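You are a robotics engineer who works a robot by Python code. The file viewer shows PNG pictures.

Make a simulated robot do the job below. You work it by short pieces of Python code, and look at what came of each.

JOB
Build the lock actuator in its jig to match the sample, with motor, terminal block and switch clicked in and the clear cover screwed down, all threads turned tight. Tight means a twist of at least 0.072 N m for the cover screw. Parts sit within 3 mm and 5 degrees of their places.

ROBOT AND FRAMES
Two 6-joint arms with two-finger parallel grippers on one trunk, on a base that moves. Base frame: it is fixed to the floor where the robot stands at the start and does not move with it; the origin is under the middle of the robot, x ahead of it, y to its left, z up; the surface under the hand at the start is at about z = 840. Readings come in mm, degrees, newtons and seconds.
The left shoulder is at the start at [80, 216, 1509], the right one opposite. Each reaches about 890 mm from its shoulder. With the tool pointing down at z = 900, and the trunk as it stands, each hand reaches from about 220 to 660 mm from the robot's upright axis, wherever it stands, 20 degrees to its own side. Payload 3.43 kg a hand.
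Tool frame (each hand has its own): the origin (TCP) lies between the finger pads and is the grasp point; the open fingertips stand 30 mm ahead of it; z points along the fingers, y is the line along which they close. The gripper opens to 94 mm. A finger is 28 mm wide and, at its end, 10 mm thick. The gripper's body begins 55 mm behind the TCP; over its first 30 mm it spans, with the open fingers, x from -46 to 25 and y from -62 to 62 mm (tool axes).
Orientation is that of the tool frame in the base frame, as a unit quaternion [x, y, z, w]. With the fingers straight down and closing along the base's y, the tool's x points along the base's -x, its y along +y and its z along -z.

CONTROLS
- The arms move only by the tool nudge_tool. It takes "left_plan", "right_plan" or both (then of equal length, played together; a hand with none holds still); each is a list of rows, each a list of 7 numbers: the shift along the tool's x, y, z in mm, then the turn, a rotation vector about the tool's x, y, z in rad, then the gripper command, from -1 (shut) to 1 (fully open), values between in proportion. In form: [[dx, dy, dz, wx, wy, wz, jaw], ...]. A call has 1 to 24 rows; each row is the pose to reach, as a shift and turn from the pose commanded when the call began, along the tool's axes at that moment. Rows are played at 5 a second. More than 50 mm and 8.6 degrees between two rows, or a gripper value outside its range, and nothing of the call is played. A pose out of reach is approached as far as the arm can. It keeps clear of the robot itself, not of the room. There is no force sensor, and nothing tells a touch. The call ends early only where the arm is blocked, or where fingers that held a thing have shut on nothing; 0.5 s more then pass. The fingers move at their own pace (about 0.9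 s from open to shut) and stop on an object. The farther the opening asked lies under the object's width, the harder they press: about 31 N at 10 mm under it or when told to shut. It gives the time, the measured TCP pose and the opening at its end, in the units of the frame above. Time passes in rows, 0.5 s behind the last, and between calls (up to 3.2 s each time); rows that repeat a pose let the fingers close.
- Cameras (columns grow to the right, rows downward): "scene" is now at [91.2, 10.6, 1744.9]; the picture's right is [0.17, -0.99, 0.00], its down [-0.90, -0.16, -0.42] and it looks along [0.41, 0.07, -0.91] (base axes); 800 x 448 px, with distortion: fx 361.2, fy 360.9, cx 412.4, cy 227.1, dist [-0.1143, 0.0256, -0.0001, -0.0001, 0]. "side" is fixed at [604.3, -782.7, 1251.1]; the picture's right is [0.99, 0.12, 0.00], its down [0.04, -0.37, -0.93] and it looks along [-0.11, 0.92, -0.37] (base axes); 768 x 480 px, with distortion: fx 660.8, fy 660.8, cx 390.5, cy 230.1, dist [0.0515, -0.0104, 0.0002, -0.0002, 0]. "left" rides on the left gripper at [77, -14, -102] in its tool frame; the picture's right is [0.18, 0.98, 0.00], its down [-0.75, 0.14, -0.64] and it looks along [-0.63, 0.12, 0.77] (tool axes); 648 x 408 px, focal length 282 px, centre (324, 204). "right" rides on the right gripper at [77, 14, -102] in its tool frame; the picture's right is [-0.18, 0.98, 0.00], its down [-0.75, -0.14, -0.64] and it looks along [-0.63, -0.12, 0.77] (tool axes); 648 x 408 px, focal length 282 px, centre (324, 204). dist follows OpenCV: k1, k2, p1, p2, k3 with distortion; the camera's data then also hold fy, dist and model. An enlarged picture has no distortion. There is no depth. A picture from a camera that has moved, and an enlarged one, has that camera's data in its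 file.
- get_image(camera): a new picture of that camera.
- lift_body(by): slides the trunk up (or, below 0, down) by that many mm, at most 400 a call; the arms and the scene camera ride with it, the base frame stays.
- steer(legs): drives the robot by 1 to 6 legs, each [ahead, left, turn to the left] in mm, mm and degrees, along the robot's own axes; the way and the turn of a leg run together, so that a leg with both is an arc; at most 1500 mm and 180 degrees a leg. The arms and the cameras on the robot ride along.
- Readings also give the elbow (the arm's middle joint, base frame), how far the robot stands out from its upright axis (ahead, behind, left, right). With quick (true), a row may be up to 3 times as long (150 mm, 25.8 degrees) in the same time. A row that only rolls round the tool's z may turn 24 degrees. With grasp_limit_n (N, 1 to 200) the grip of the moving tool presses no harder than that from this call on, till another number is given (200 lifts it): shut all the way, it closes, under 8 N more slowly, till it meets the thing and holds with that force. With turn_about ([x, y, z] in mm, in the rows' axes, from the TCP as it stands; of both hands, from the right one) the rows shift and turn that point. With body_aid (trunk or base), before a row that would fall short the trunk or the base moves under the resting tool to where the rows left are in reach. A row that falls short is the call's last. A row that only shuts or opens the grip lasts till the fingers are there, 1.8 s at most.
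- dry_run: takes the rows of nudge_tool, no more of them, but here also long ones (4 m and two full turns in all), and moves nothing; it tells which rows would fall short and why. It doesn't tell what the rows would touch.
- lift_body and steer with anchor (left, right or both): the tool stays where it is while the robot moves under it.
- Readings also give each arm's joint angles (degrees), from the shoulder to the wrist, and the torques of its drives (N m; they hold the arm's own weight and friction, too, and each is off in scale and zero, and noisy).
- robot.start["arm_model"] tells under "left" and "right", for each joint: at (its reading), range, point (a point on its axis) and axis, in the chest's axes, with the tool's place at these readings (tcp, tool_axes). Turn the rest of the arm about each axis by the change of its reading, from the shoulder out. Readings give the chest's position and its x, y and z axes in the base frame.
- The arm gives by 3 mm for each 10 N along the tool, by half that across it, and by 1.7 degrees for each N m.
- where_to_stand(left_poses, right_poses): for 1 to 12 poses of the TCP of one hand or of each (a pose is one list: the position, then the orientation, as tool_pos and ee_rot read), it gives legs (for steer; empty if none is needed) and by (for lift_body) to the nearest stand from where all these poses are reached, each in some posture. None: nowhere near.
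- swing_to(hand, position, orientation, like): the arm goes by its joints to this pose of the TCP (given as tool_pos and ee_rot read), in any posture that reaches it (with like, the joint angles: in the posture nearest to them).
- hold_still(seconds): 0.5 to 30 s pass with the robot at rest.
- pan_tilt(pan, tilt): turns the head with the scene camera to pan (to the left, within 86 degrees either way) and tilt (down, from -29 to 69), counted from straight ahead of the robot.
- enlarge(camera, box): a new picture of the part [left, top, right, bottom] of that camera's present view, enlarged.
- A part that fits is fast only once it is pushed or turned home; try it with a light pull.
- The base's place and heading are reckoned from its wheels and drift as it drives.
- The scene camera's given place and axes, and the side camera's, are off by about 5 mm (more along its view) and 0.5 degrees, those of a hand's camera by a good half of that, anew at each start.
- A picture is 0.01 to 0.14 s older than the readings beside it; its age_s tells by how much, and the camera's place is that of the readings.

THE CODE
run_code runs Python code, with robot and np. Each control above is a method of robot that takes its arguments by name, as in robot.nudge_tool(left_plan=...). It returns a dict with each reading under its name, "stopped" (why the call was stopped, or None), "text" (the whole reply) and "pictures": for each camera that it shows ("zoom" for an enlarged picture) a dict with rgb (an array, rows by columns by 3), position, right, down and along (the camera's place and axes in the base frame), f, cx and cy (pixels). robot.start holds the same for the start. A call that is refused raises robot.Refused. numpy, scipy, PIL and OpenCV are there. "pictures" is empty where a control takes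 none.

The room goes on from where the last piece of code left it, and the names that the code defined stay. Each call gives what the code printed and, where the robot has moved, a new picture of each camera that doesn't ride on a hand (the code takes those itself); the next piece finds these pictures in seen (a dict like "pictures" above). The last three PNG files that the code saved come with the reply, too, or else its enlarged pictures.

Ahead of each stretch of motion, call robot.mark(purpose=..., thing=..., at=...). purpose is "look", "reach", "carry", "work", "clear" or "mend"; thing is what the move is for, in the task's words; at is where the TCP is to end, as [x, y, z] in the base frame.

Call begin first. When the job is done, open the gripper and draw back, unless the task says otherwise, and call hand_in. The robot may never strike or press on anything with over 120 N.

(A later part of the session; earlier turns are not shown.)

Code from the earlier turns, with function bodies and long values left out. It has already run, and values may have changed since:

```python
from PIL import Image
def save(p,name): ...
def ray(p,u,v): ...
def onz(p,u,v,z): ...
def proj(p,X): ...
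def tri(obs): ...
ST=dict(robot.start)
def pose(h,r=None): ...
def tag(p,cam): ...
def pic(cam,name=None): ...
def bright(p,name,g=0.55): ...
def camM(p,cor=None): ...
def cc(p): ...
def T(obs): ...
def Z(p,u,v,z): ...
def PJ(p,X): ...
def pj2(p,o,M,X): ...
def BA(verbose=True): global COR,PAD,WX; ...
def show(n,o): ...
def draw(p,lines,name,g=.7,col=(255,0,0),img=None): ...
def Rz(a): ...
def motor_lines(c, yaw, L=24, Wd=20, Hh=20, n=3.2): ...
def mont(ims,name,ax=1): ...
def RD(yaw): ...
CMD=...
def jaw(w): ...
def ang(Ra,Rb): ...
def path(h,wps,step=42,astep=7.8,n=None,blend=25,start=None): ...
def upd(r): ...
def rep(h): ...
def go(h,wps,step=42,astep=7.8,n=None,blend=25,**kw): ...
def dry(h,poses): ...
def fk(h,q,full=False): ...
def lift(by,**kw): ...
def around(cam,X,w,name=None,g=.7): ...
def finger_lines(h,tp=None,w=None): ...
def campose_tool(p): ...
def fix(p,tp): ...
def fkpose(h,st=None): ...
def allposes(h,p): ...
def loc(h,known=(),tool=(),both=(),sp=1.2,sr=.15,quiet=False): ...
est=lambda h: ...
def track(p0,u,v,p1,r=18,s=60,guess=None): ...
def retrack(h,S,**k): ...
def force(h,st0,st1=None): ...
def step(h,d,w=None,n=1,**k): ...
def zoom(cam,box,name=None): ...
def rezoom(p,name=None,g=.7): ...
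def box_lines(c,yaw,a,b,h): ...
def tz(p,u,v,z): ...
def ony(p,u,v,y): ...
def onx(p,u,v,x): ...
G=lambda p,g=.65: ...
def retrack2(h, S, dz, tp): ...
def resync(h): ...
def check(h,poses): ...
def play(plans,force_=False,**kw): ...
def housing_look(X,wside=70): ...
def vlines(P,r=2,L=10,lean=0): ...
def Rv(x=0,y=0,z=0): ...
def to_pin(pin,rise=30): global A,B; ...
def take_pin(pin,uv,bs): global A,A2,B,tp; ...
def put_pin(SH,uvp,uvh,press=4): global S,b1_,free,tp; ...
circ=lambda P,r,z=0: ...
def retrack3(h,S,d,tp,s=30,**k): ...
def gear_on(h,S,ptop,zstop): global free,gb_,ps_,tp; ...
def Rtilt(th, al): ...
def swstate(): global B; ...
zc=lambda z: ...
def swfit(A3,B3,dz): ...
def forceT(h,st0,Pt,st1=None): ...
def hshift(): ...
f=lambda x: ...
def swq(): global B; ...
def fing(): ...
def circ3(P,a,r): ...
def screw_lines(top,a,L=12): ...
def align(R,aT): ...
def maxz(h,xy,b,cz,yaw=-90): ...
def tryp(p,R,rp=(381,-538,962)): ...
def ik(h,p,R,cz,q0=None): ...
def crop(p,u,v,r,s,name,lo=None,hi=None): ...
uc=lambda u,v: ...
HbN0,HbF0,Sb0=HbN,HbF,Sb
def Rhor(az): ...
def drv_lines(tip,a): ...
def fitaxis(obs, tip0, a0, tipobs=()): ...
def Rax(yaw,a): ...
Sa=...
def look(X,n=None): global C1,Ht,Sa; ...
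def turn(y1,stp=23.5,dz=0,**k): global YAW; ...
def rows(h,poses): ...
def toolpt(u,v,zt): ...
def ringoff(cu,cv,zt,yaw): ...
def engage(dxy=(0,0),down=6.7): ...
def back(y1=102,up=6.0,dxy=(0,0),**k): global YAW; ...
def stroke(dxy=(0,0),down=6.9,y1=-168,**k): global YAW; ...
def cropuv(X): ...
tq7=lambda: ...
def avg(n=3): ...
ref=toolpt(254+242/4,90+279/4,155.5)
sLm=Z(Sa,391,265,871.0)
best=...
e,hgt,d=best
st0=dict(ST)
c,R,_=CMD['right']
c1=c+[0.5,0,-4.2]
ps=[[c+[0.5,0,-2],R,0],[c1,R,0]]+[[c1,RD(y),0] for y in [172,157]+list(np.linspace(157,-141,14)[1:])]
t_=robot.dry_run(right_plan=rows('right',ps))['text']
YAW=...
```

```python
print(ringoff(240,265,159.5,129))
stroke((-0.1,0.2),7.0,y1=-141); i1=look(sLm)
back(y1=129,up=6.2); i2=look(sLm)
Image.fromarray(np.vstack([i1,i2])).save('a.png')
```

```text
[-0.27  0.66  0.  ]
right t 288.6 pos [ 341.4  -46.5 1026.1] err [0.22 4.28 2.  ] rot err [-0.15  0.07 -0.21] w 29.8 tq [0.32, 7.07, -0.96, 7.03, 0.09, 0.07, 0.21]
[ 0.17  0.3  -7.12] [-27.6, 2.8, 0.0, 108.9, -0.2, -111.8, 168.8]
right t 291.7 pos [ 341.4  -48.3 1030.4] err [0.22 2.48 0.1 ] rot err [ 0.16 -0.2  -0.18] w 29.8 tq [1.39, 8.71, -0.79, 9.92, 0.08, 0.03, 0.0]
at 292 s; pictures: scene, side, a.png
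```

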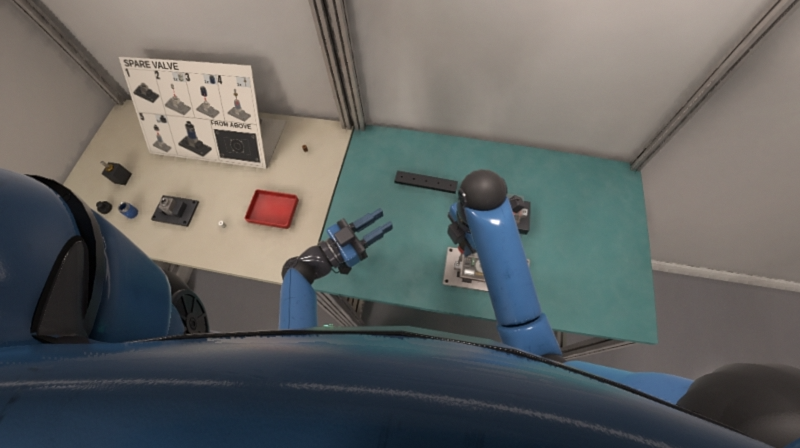

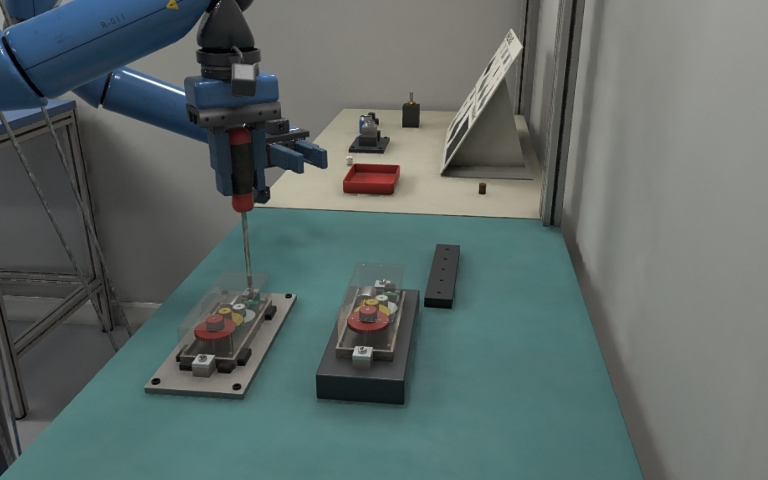

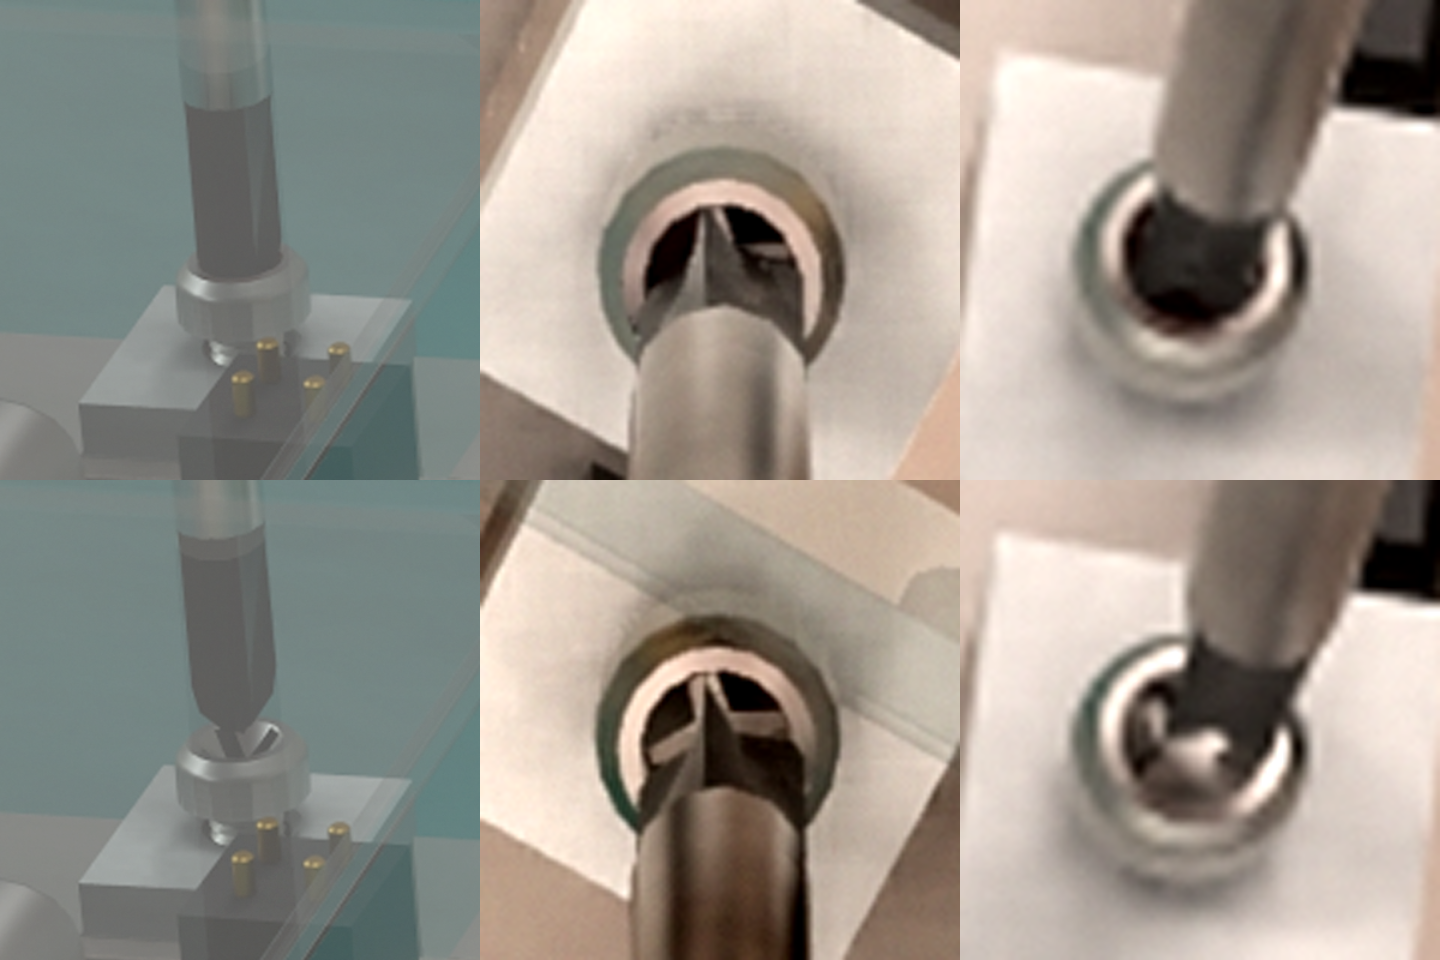

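```python
ims=[]
for k in range(2):
    stroke((0,0),6.9,y1=-141); ims.append(look(sLm))
    back(y1=129,up=6.3); ims.append(look(sLm))
Image.fromarray(np.vstack(ims[:2])).save('a.png'); Image.fromarray(np.vstack(ims[2:])).save('b.png')
```

```text
right t 295.0 pos [ 341.6  -46.8 1025.4] err [0.42 3.98 2.  ] rot err [-0.15  0.07 -0.21] w 29.8 tq [1.08, 6.52, -1.53, 7.66, 0.07, 0.28, 0.11]
[ 1.04  0.23 -6.87] [-27.5, 2.7, 0.0, 108.8, -0.1, -111.6, 168.8]
right t 298.0 pos [ 341.9  -47.5 1030.4] err [0.72 3.28 0.7 ] rot err [-0.05  0.15 -0.08] w 29.8 tq [0.78, 8.49, -1.41, 9.24, 0.12, 0.11, 0.12]
right t 301.3 pos [ 341.7  -46.7 1024.9] err [0.52 4.08 2.1 ] rot err [-0.29 -0.22 -0.1 ] w 29.8 tq [0.58, 6.8, -1.23, 7.07, 0.1, 0.09, 0.2]
[ 0.25  0.22 -7.33] [-27.8, 2.6, 0.0, 108.8, -0.4, -111.5, 168.9]
right t 304.2 pos [ 342.   -47.9 1028.8] err [ 0.82  2.88 -0.3 ] rot err [-0.05 -0.1  -0.08] w 29.8 tq [1.64, 8.08, -1.38, 10.33, 0.25, 0.06, 0.08]
at 304 s; pictures: scene, side, a.png, b.png
```

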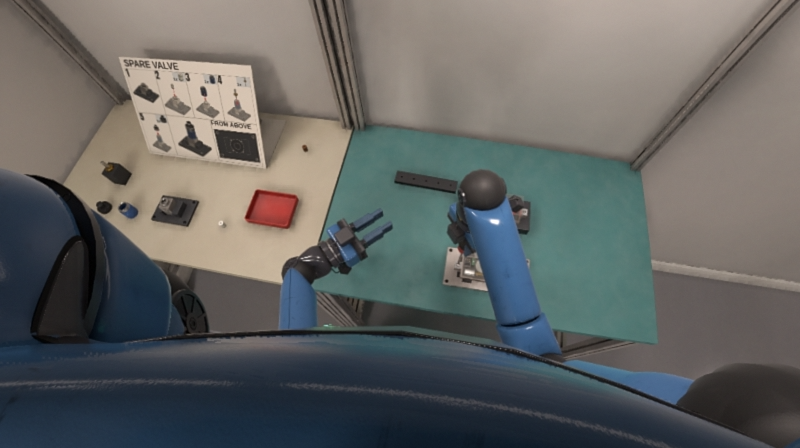

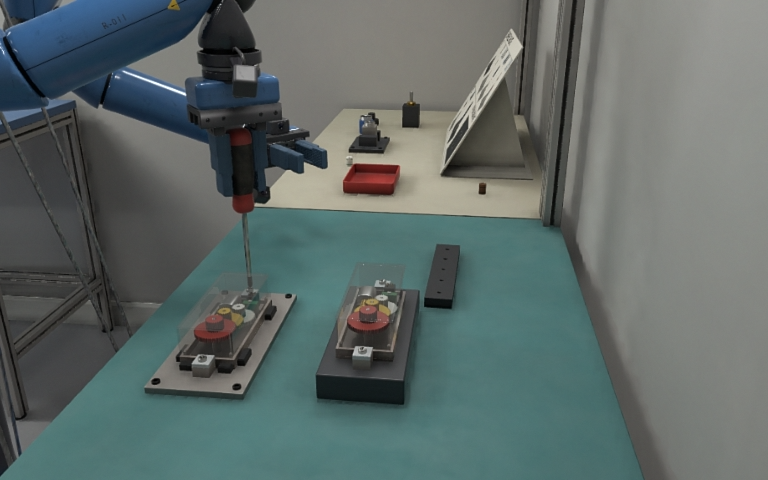

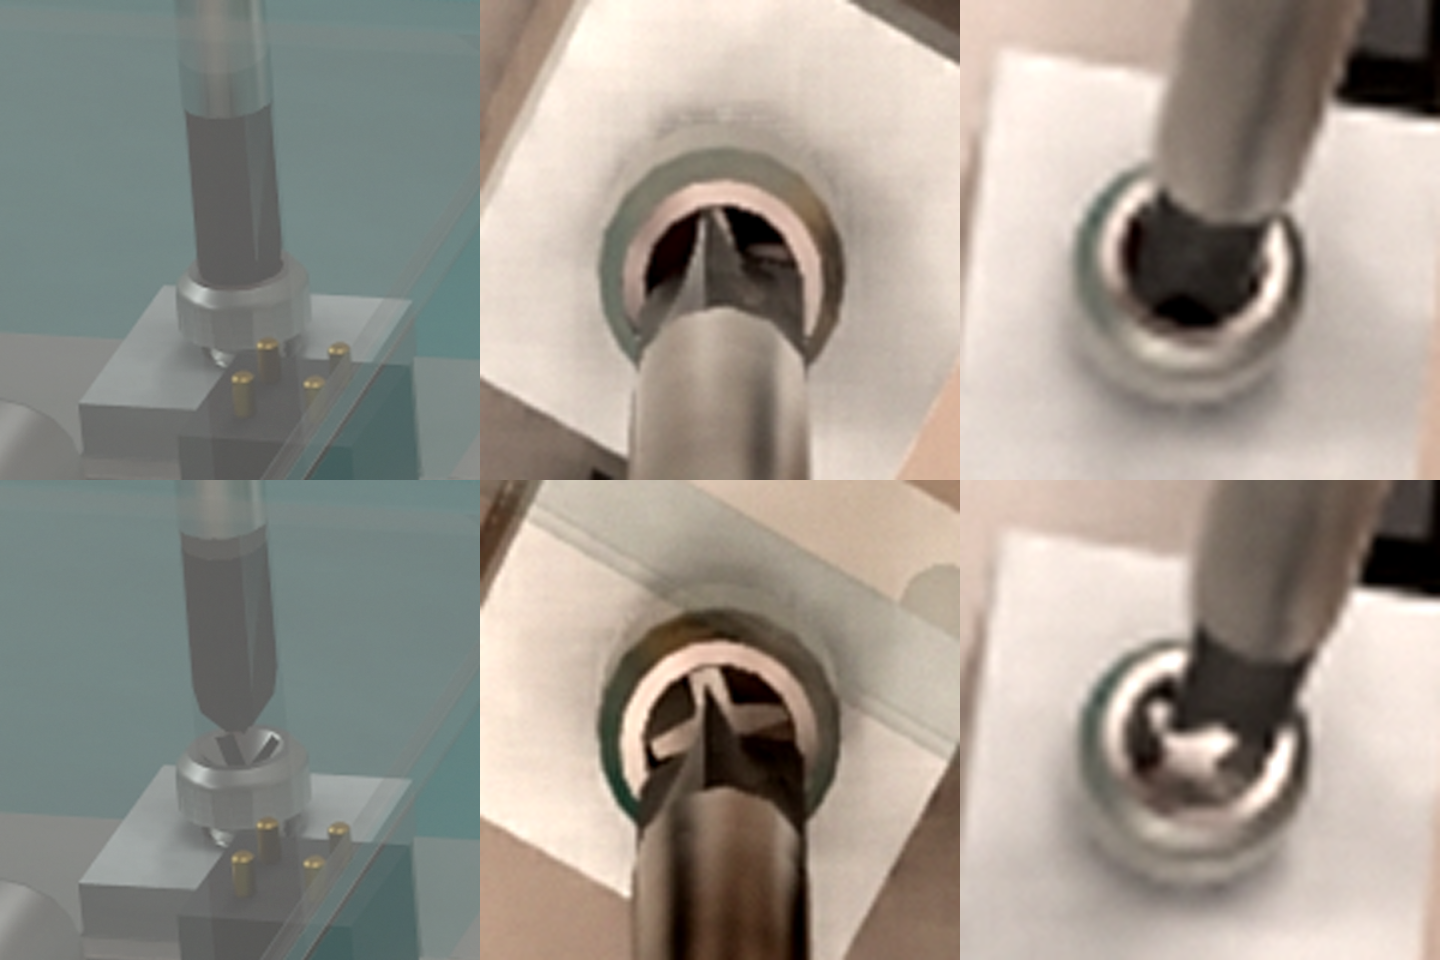

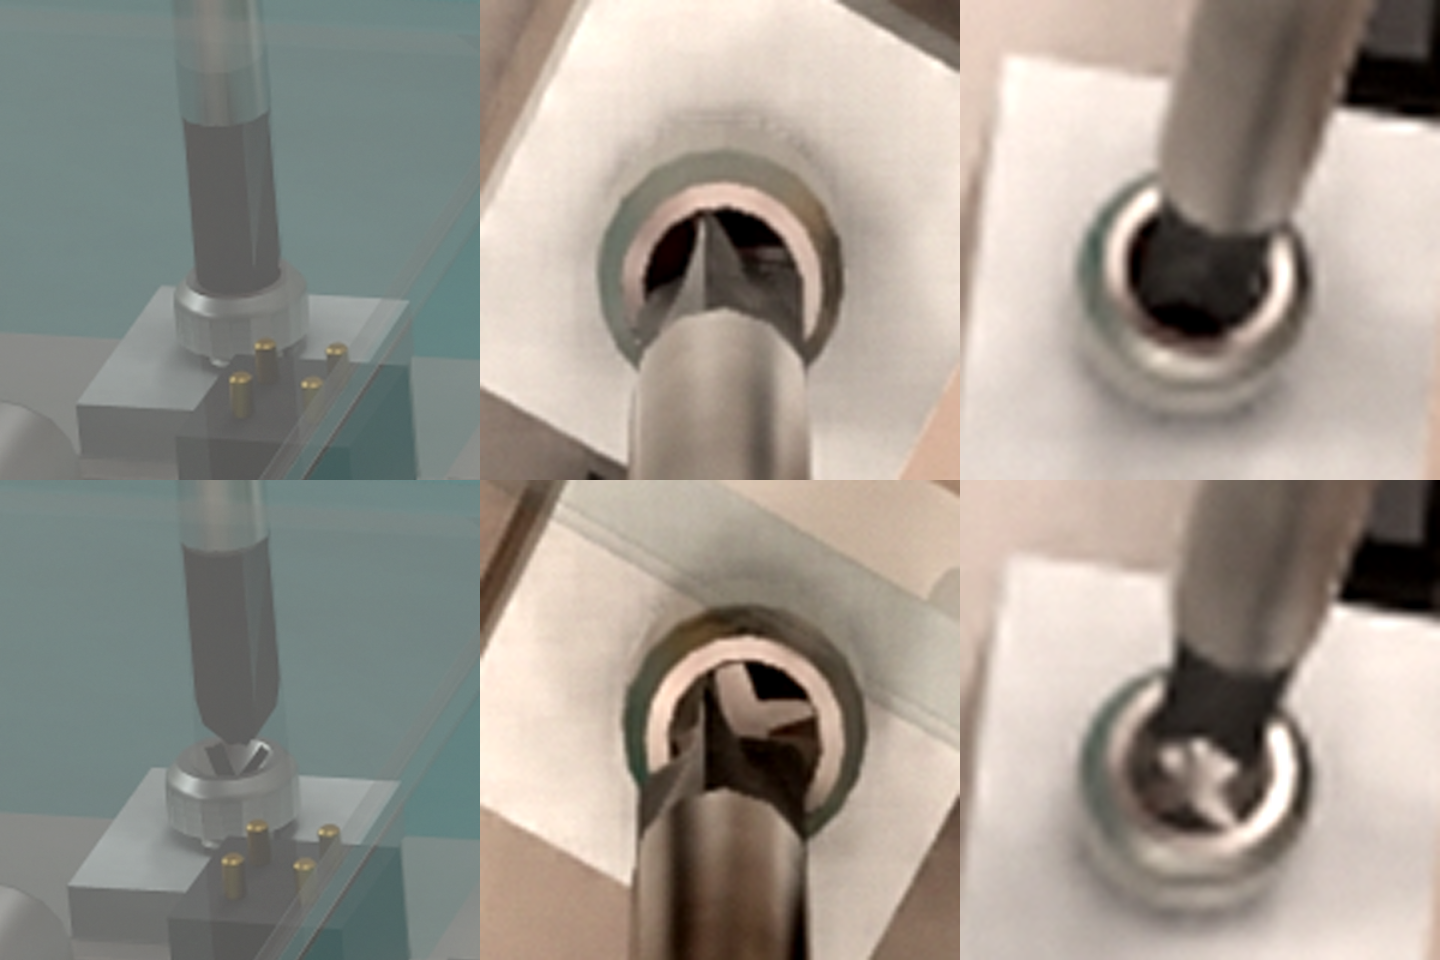

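```python
print(ringoff(264,254,159.8,129))
stroke((-0.5,0),6.9,y1=-141); i1=look(sLm)
back(y1=129,up=6.3); i2=look(sLm)
Image.fromarray(np.vstack([i1,i2])).save('a.png')
Sb=zoom('side',Sb0['box']); crop(Sb,384,240,200,2,'b.png');
```

```text
[-0.91 -0.02  0.  ]
right t 307.4 pos [ 341.4  -47.1 1024. ] err [0.72 3.68 1.8 ] rot err [-0.18  0.18  0.15] w 29.8 tq [0.17, 6.88, -0.91, 6.78, 0.09, 0.26, 0.03]
[ 0.91  0.76 -8.46] [-27.7, 2.8, 0.0, 108.6, -0.3, -111.6, 168.5]
right t 310.6 pos [ 340.8  -49.3 1028.6] err [0.12 1.48 0.1 ] rot err [ 0.26  0.   -0.18] w 29.8 tq [1.37, 8.21, -0.91, 9.84, 0.11, 0.05, 0.09]
at 311 s; pictures: scene, side, a.png, b.png
```

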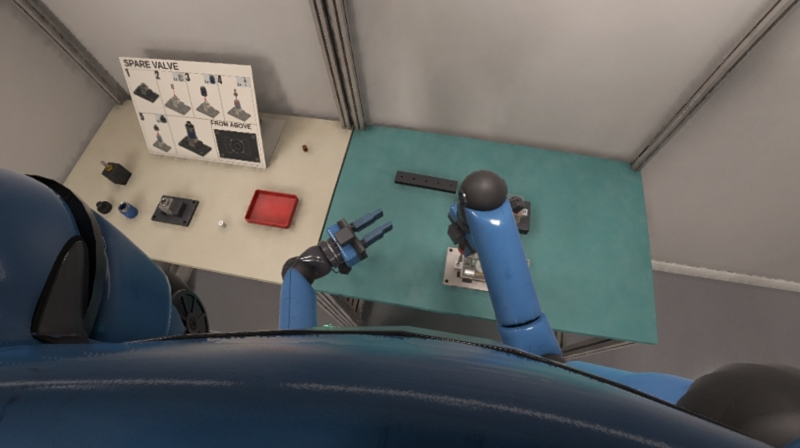

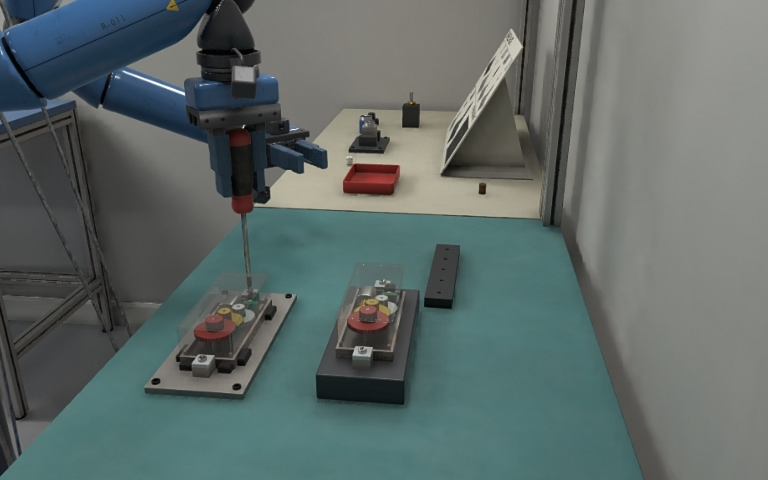

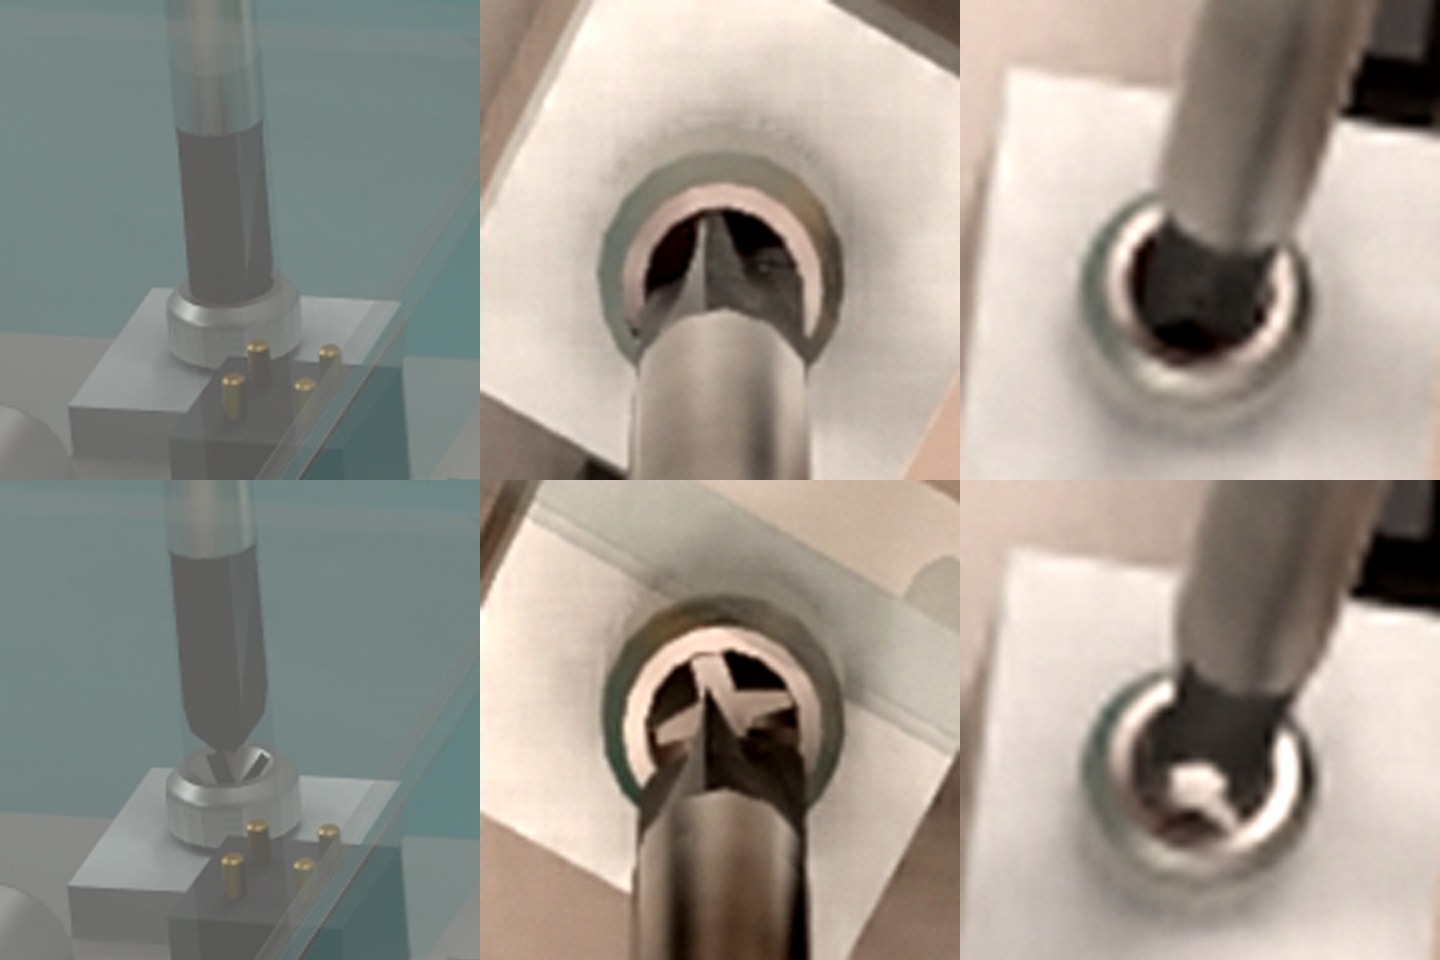

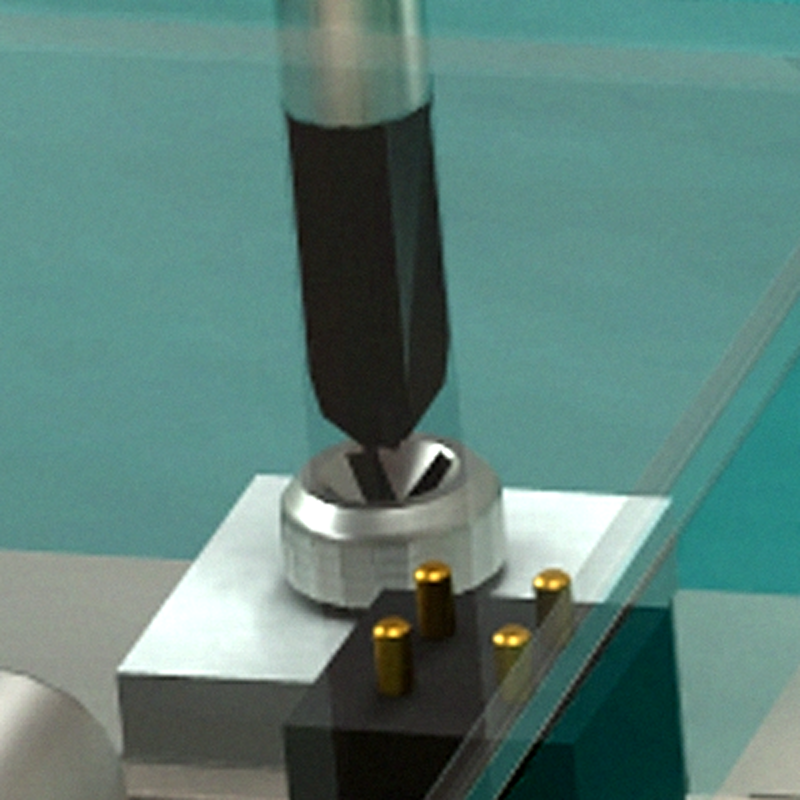

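```python
stroke((0,0),7.4,y1=-45); print('tq',tq7()); TQ=[tq7()]
while YAW>-140 and TQ[-1]<0.12:
    turn(YAW-32,stp=24,quiet=True); TQ.append(tq7()); print(YAW,'tq',round(tq7(),2),force('right',st0))
look(sLm,'a.png'); Sb=zoom('side',Sb0['box']); crop(Sb,384,240,200,2,'b.png');
```

```text
right t 313.0 pos [ 342.2  -46.8 1022.9] err [1.52 3.98 1.8 ] rot err [-0.36  0.03  0.08] w 29.8 tq [1.25, 6.66, -0.46, 7.23, 0.17, 0.22, 0.06]
[ 0.74  0.44 -7.51] [-27.7, 2.8, 0.0, 108.5, -0.3, -111.4, 72.6]
tq -0.06
-77 tq 0.05 [ 0.07  0.88 -7.64]
-109 tq 0.03 [ 1.21  0.67 -7.33]
-141 tq 0.01 [ 1.12 -0.73 -7.  ]
at 316 s; pictures: scene, side, a.png, b.png
```

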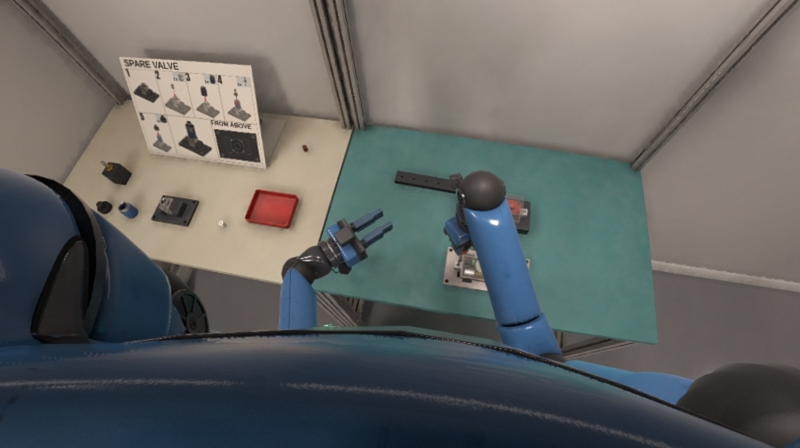

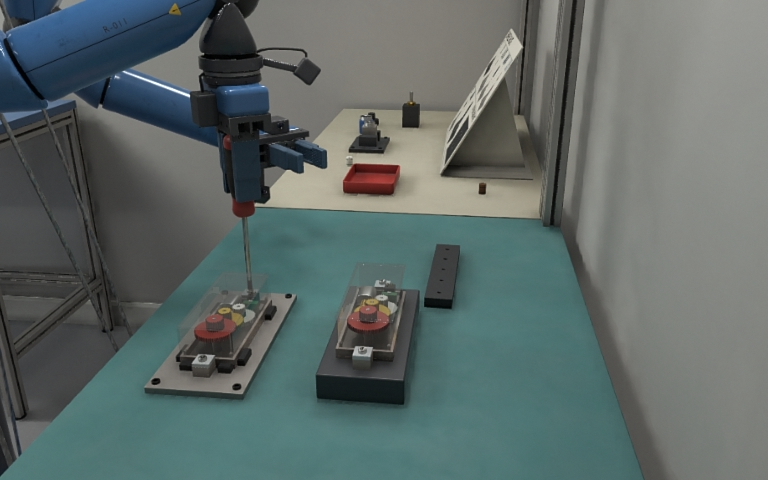

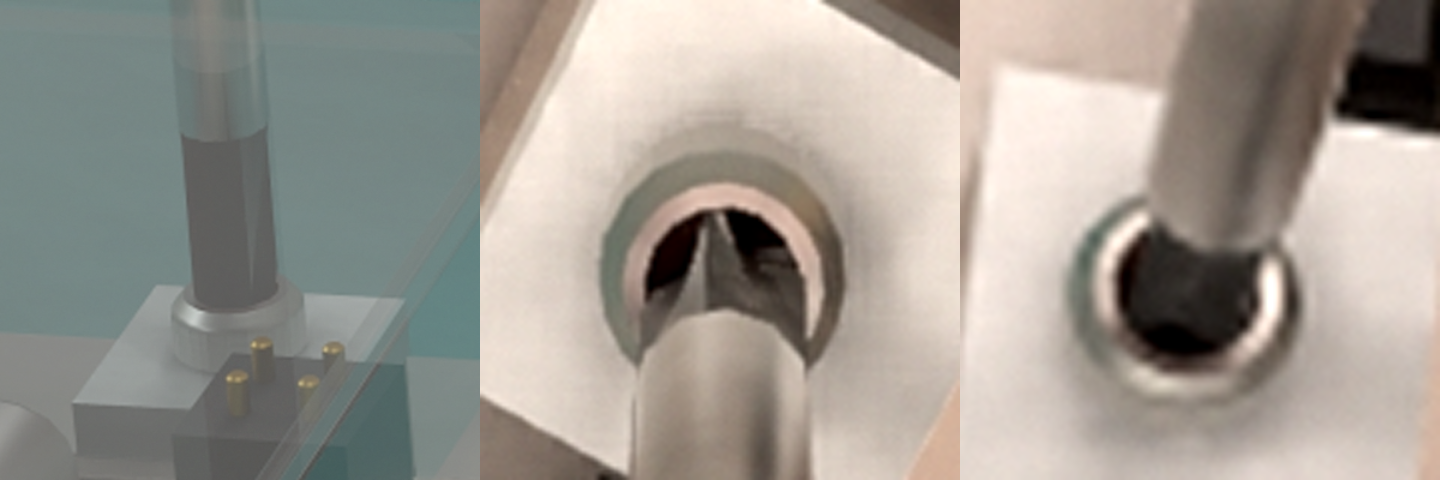

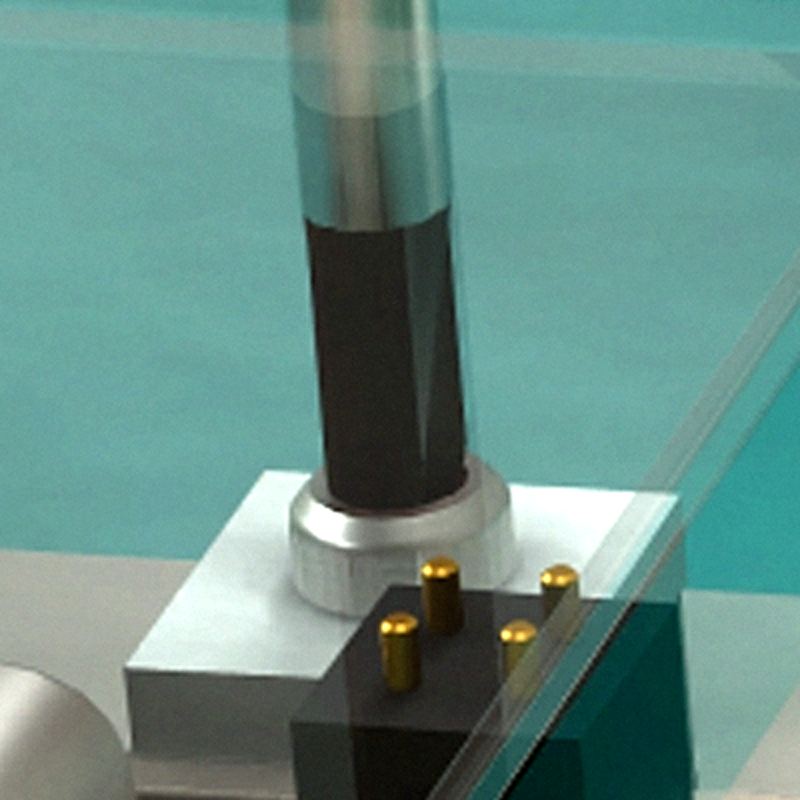

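```python
back(y1=129,up=6.5); look(sLm,'a.png');
```

```text
right t 318.7 pos [ 342.3  -47.2 1026.1] err [ 1.62  3.58 -1.5 ] rot err [-0.05  0.15  0.33] w 29.8 tq [1.07, 9.0, -1.38, 9.9, 0.04, -0.04, 0.15]
at 319 s; pictures: scene, side, a.png
```

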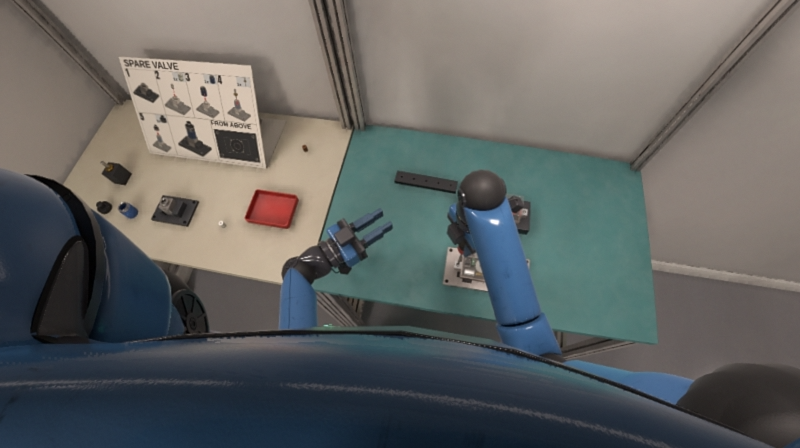

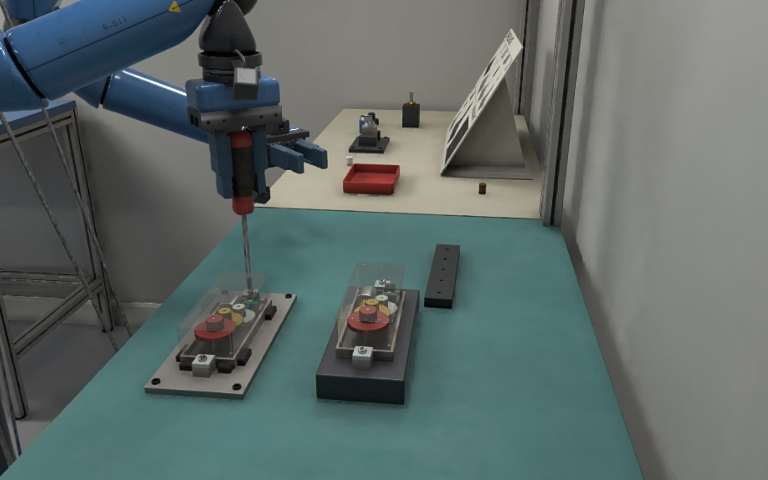

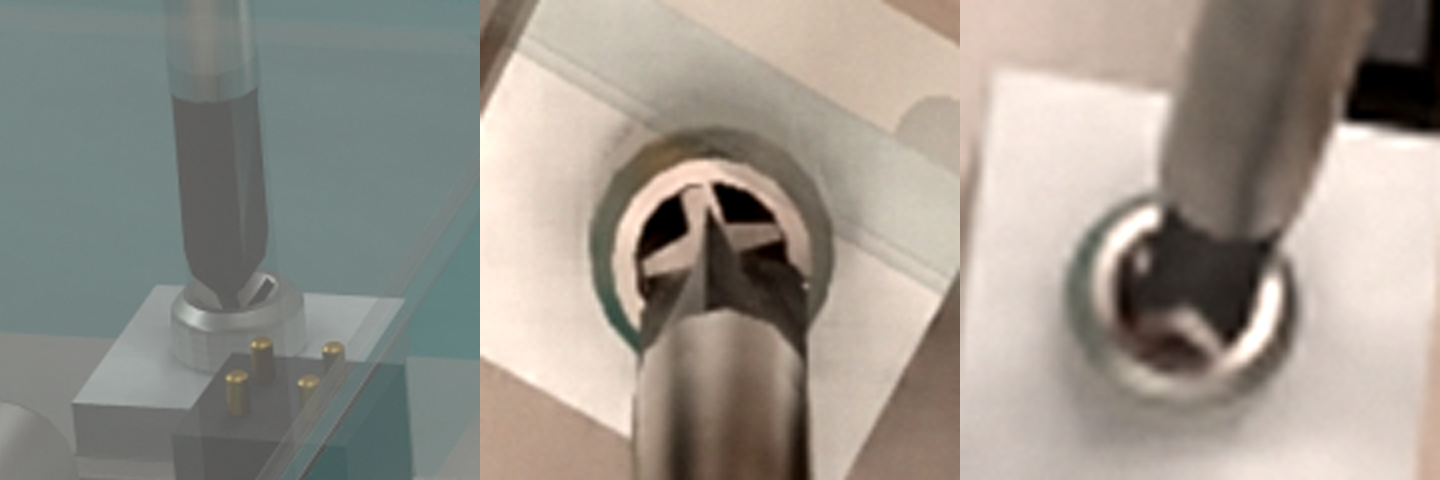

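```python
stroke((0.1,0.2),9.4,y1=66); print('tq',tq7()); TQ=[tq7()]
while YAW>-50 and TQ[-1]<0.15 and not (len(TQ)>1 and TQ[-1]+TQ[-2]>0.21):
    turn(YAW-(22 if YAW>30 else 12),stp=24,quiet=True); TQ.append(tq7()); print(YAW,'tq',round(tq7(),2),force('right',st0))
avg(2); look(sLm,'a.png');
```

```text
right t 320.2 pos [ 342.3  -47.1 1023.2] err [1.52 3.48 5.  ] rot err [-0.19 -0.12  0.17] w 29.8 tq [1.15, 5.5, -1.14, 4.02, 0.37, 0.37, 0.11]
[  1.35   1.78 -16.21] [-27.6, 2.7, 0.0, 108.5, -0.1, -111.2, -38.5]
tq -0.009999999999999995
44 tq 0.0 [  0.87   0.71 -15.28]
22 tq 0.01 [  1.55   1.57 -15.95]
10 tq -0.04 [  1.68   1.14 -15.42]
-2 tq 0.02 [  1.68   1.15 -16.34]
-14 tq 0.05 [  0.17   1.58 -13.46]
-26 tq 0.17 [  0.88   1.15 -12.37]
[0.17 0.14 0.21] mean 0.173 53.5
at 325 s; pictures: scene, side, a.png
```

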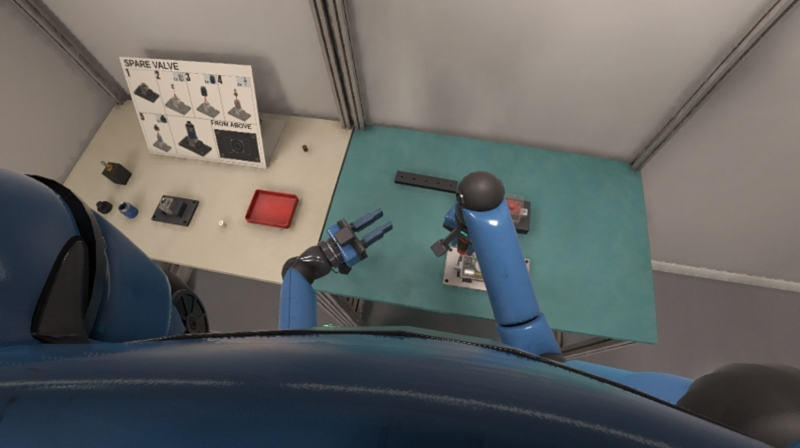

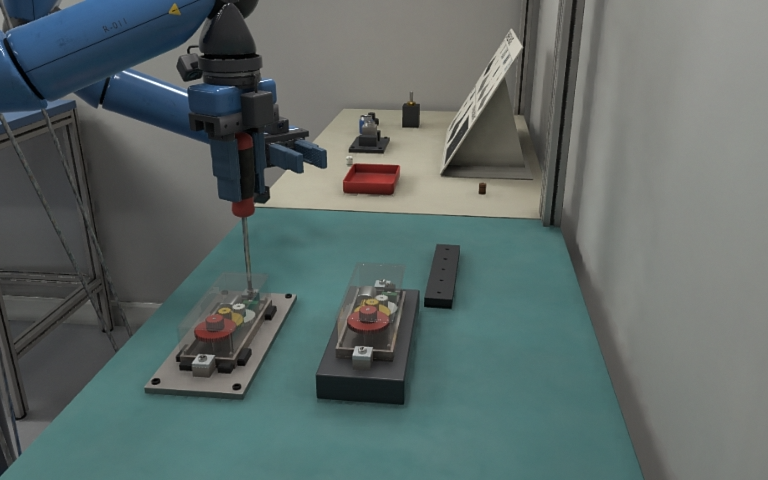

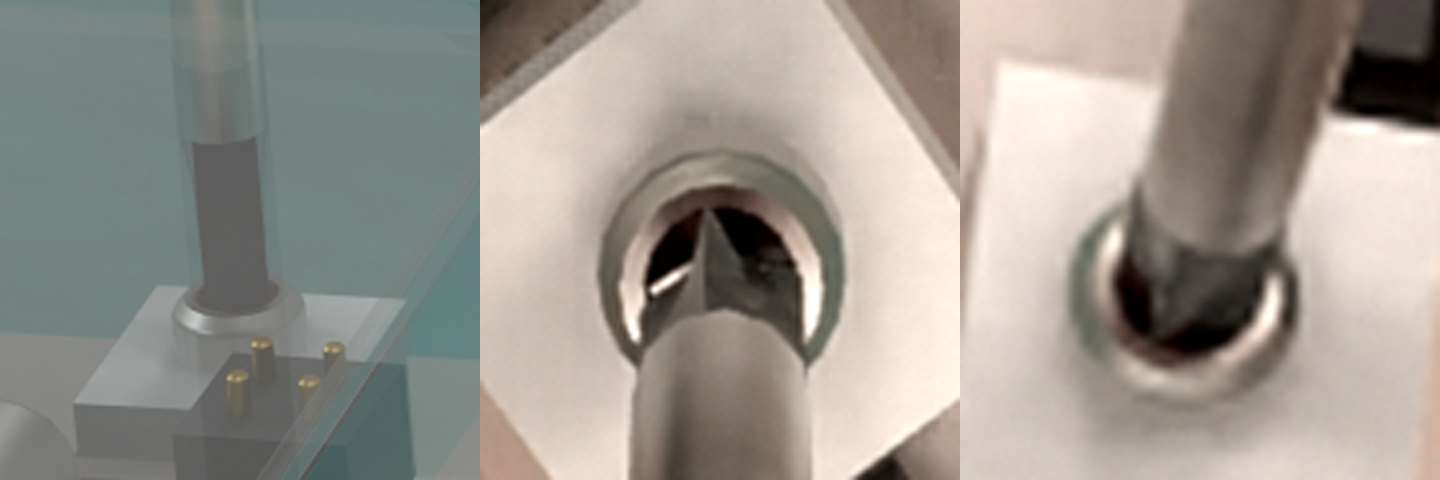

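```python
turn(YAW-6); avg(1)
c=CMD['right'][0].copy()
robot.mark(purpose='clear',thing='cover screw',at=list(c+[0,0,8]))
play({'right':[[c+[0,0,1],RD(YAW+3.8),0],[c+[0,0,4],RD(YAW+3.8),0],[c+[0,0,7.5],RD(YAW+3.8),0]]}); YAW+=3.8
print('tq',tq7(),force('right',st0)); look(sLm,'a.png')
Q1=around('side',[342,-206,865],48,'b.png')
```

```text
right t 325.3 pos [ 341.8  -45.3 1023.2] err [1.02 5.28 5.  ] rot err [-0.5  -0.09  0.57] w 29.8 tq [0.62, 4.87, -0.91, 3.54, 0.17, 0.29, 0.29]
[0.17 0.05] mean 0.11 59.2
right t 326.9 pos [ 341.9  -47.5 1026. ] err [1.12 3.08 0.3 ] rot err [-0.14 -0.08  0.07] w 29.8 tq [1.6, 8.34, -0.61, 10.42, 0.2, -0.01, 0.14]
tq 0.020000000000000018 [-0.5  -0.22  1.83]
at 327 s; pictures: scene, side, a.png, b.png
```

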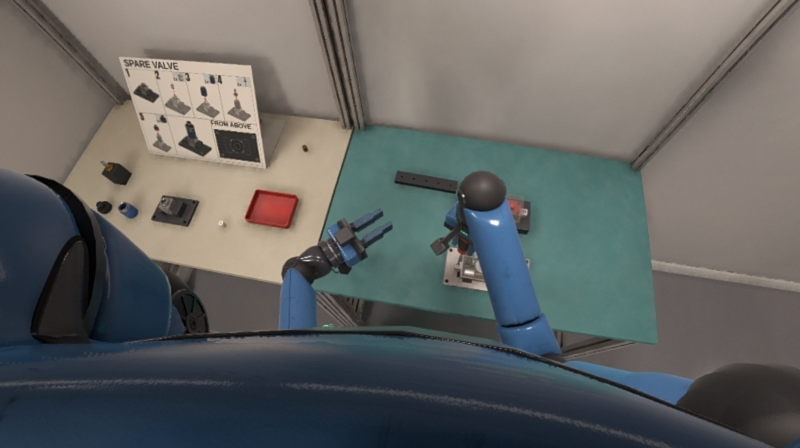

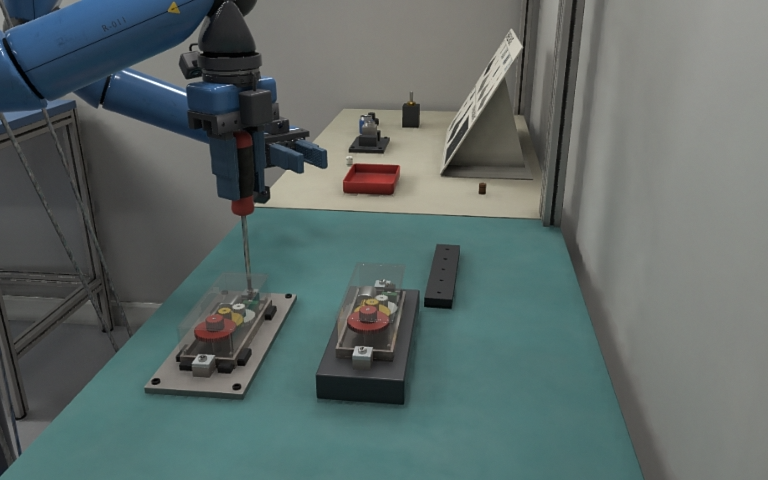

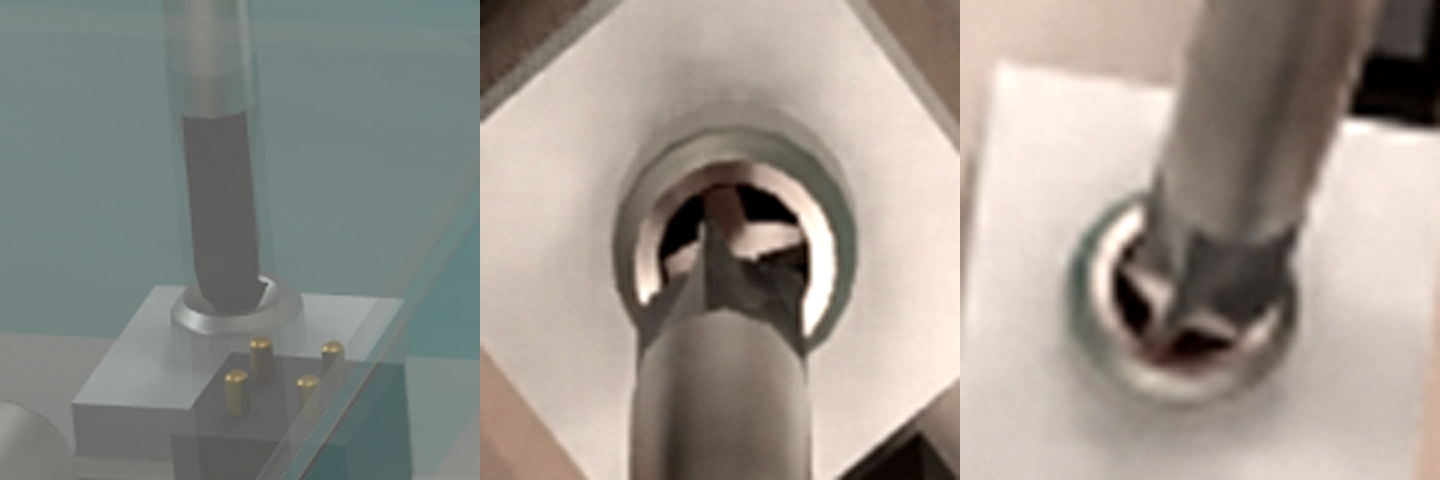

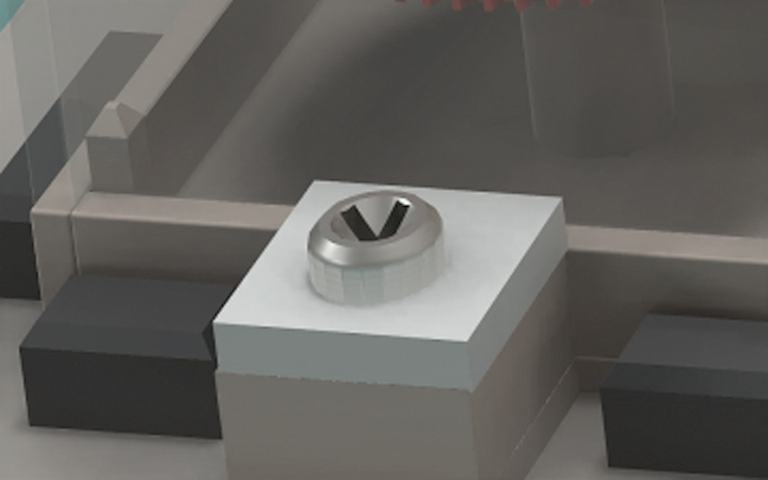

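```python
c=CMD['right'][0].copy(); c1=c-[0,0,7.5]
robot.mark(purpose='work',thing='cover screw',at=list(c1))
play({'right':[[c-[0,0,3.5],RD(YAW),0],[c1,RD(YAW),0],[c1,RD(-34),0]]}); YAW=-34.
avg(5); print(force('right',st0)); look(sLm,'a.png');
```

```text
right t 327.8 pos [ 342.3  -47.5 1023.5] err [1.52 3.08 5.3 ] rot err [-0.07 -0.22  0.54] w 29.8 tq [1.99, 5.31, -1.1, 3.9, 0.04, 0.26, 0.37]
[0.25 0.19 0.2  0.16 0.21 0.16] mean 0.195 61.3
[  1.69  -0.14 -15.4 ]
at 330 s; pictures: scene, side, a.png
```

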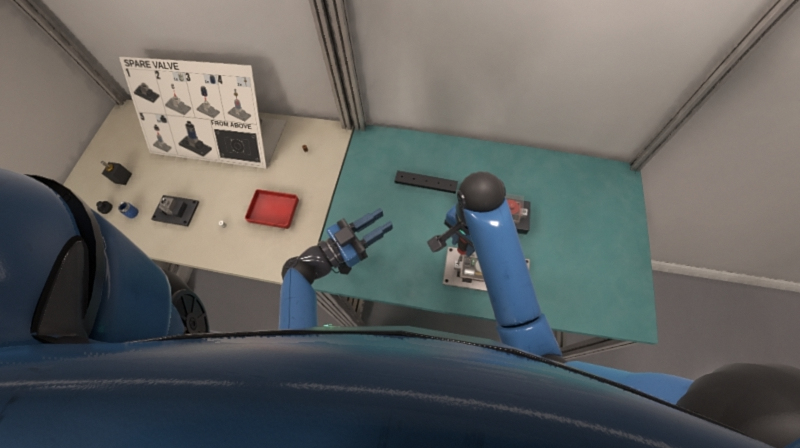

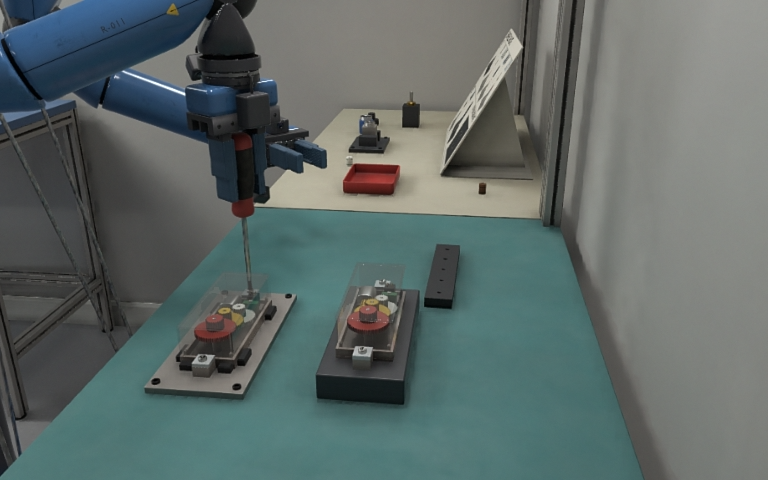

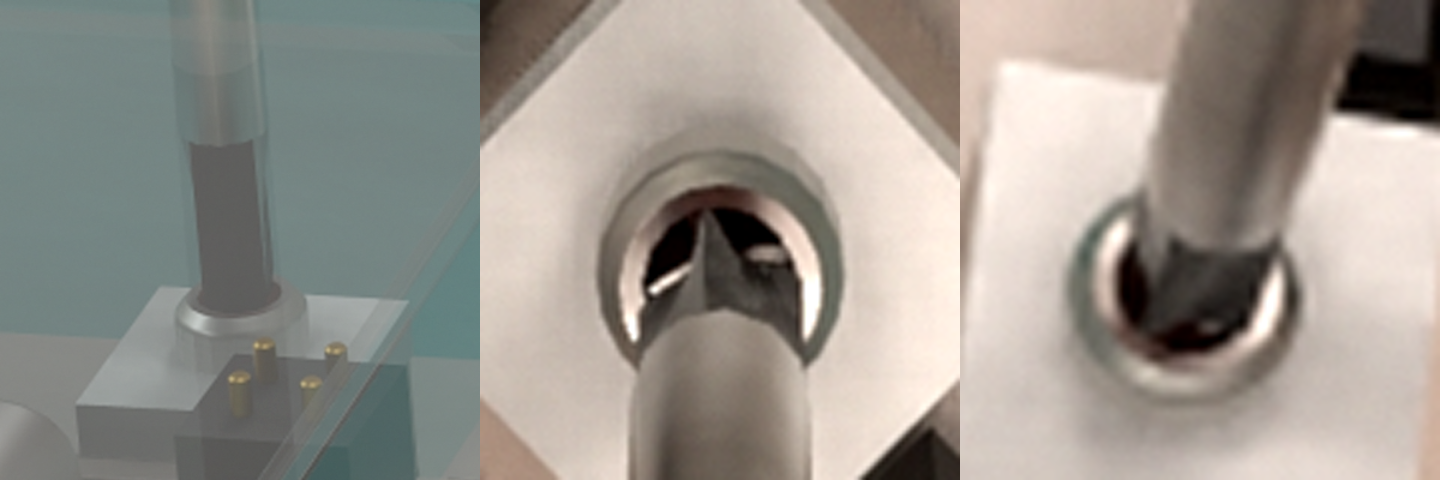

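```python
c=CMD['right'][0].copy()
robot.mark(purpose='clear',thing='cover screw',at=list(c+[0,0,9]))
play({'right':[[c+[0,0,1],RD(YAW+3.8),0],[c+[0,0,4.5],RD(YAW+3.8),0],[c+[0,0,9],RD(YAW+3.8),0]]}); YAW+=3.8
print('tq',tq7(),force('right',st0)); look(sLm,'a.png')
Q1=around('side',[342,-206,865],48)
c0=Z(Q1,375,218,866.7)
for u,v in [(404,201),(347,207)]:
    X=Z(Q1,u,v,866.7)-c0; print(np.degrees(np.arctan2(X[1],X[0])),np.linalg.norm(X))
Hz=around('right',[342,-90,870],150,'b.png')
```

```text
right t 331.3 pos [ 342.5  -48.3 1028. ] err [1.72 2.28 0.8 ] rot err [-0.17 -0.19  0.07] w 29.8 tq [1.0, 8.7, -0.53, 9.8, 0.01, 0.07, 0.06]
tq -0.06 [ 0.23 -0.42  0.48]
63.20635313804581 2.6006822986543754
155.8937014976026 2.6757164025025566
at 331 s; pictures: scene, side, a.png, b.png
```

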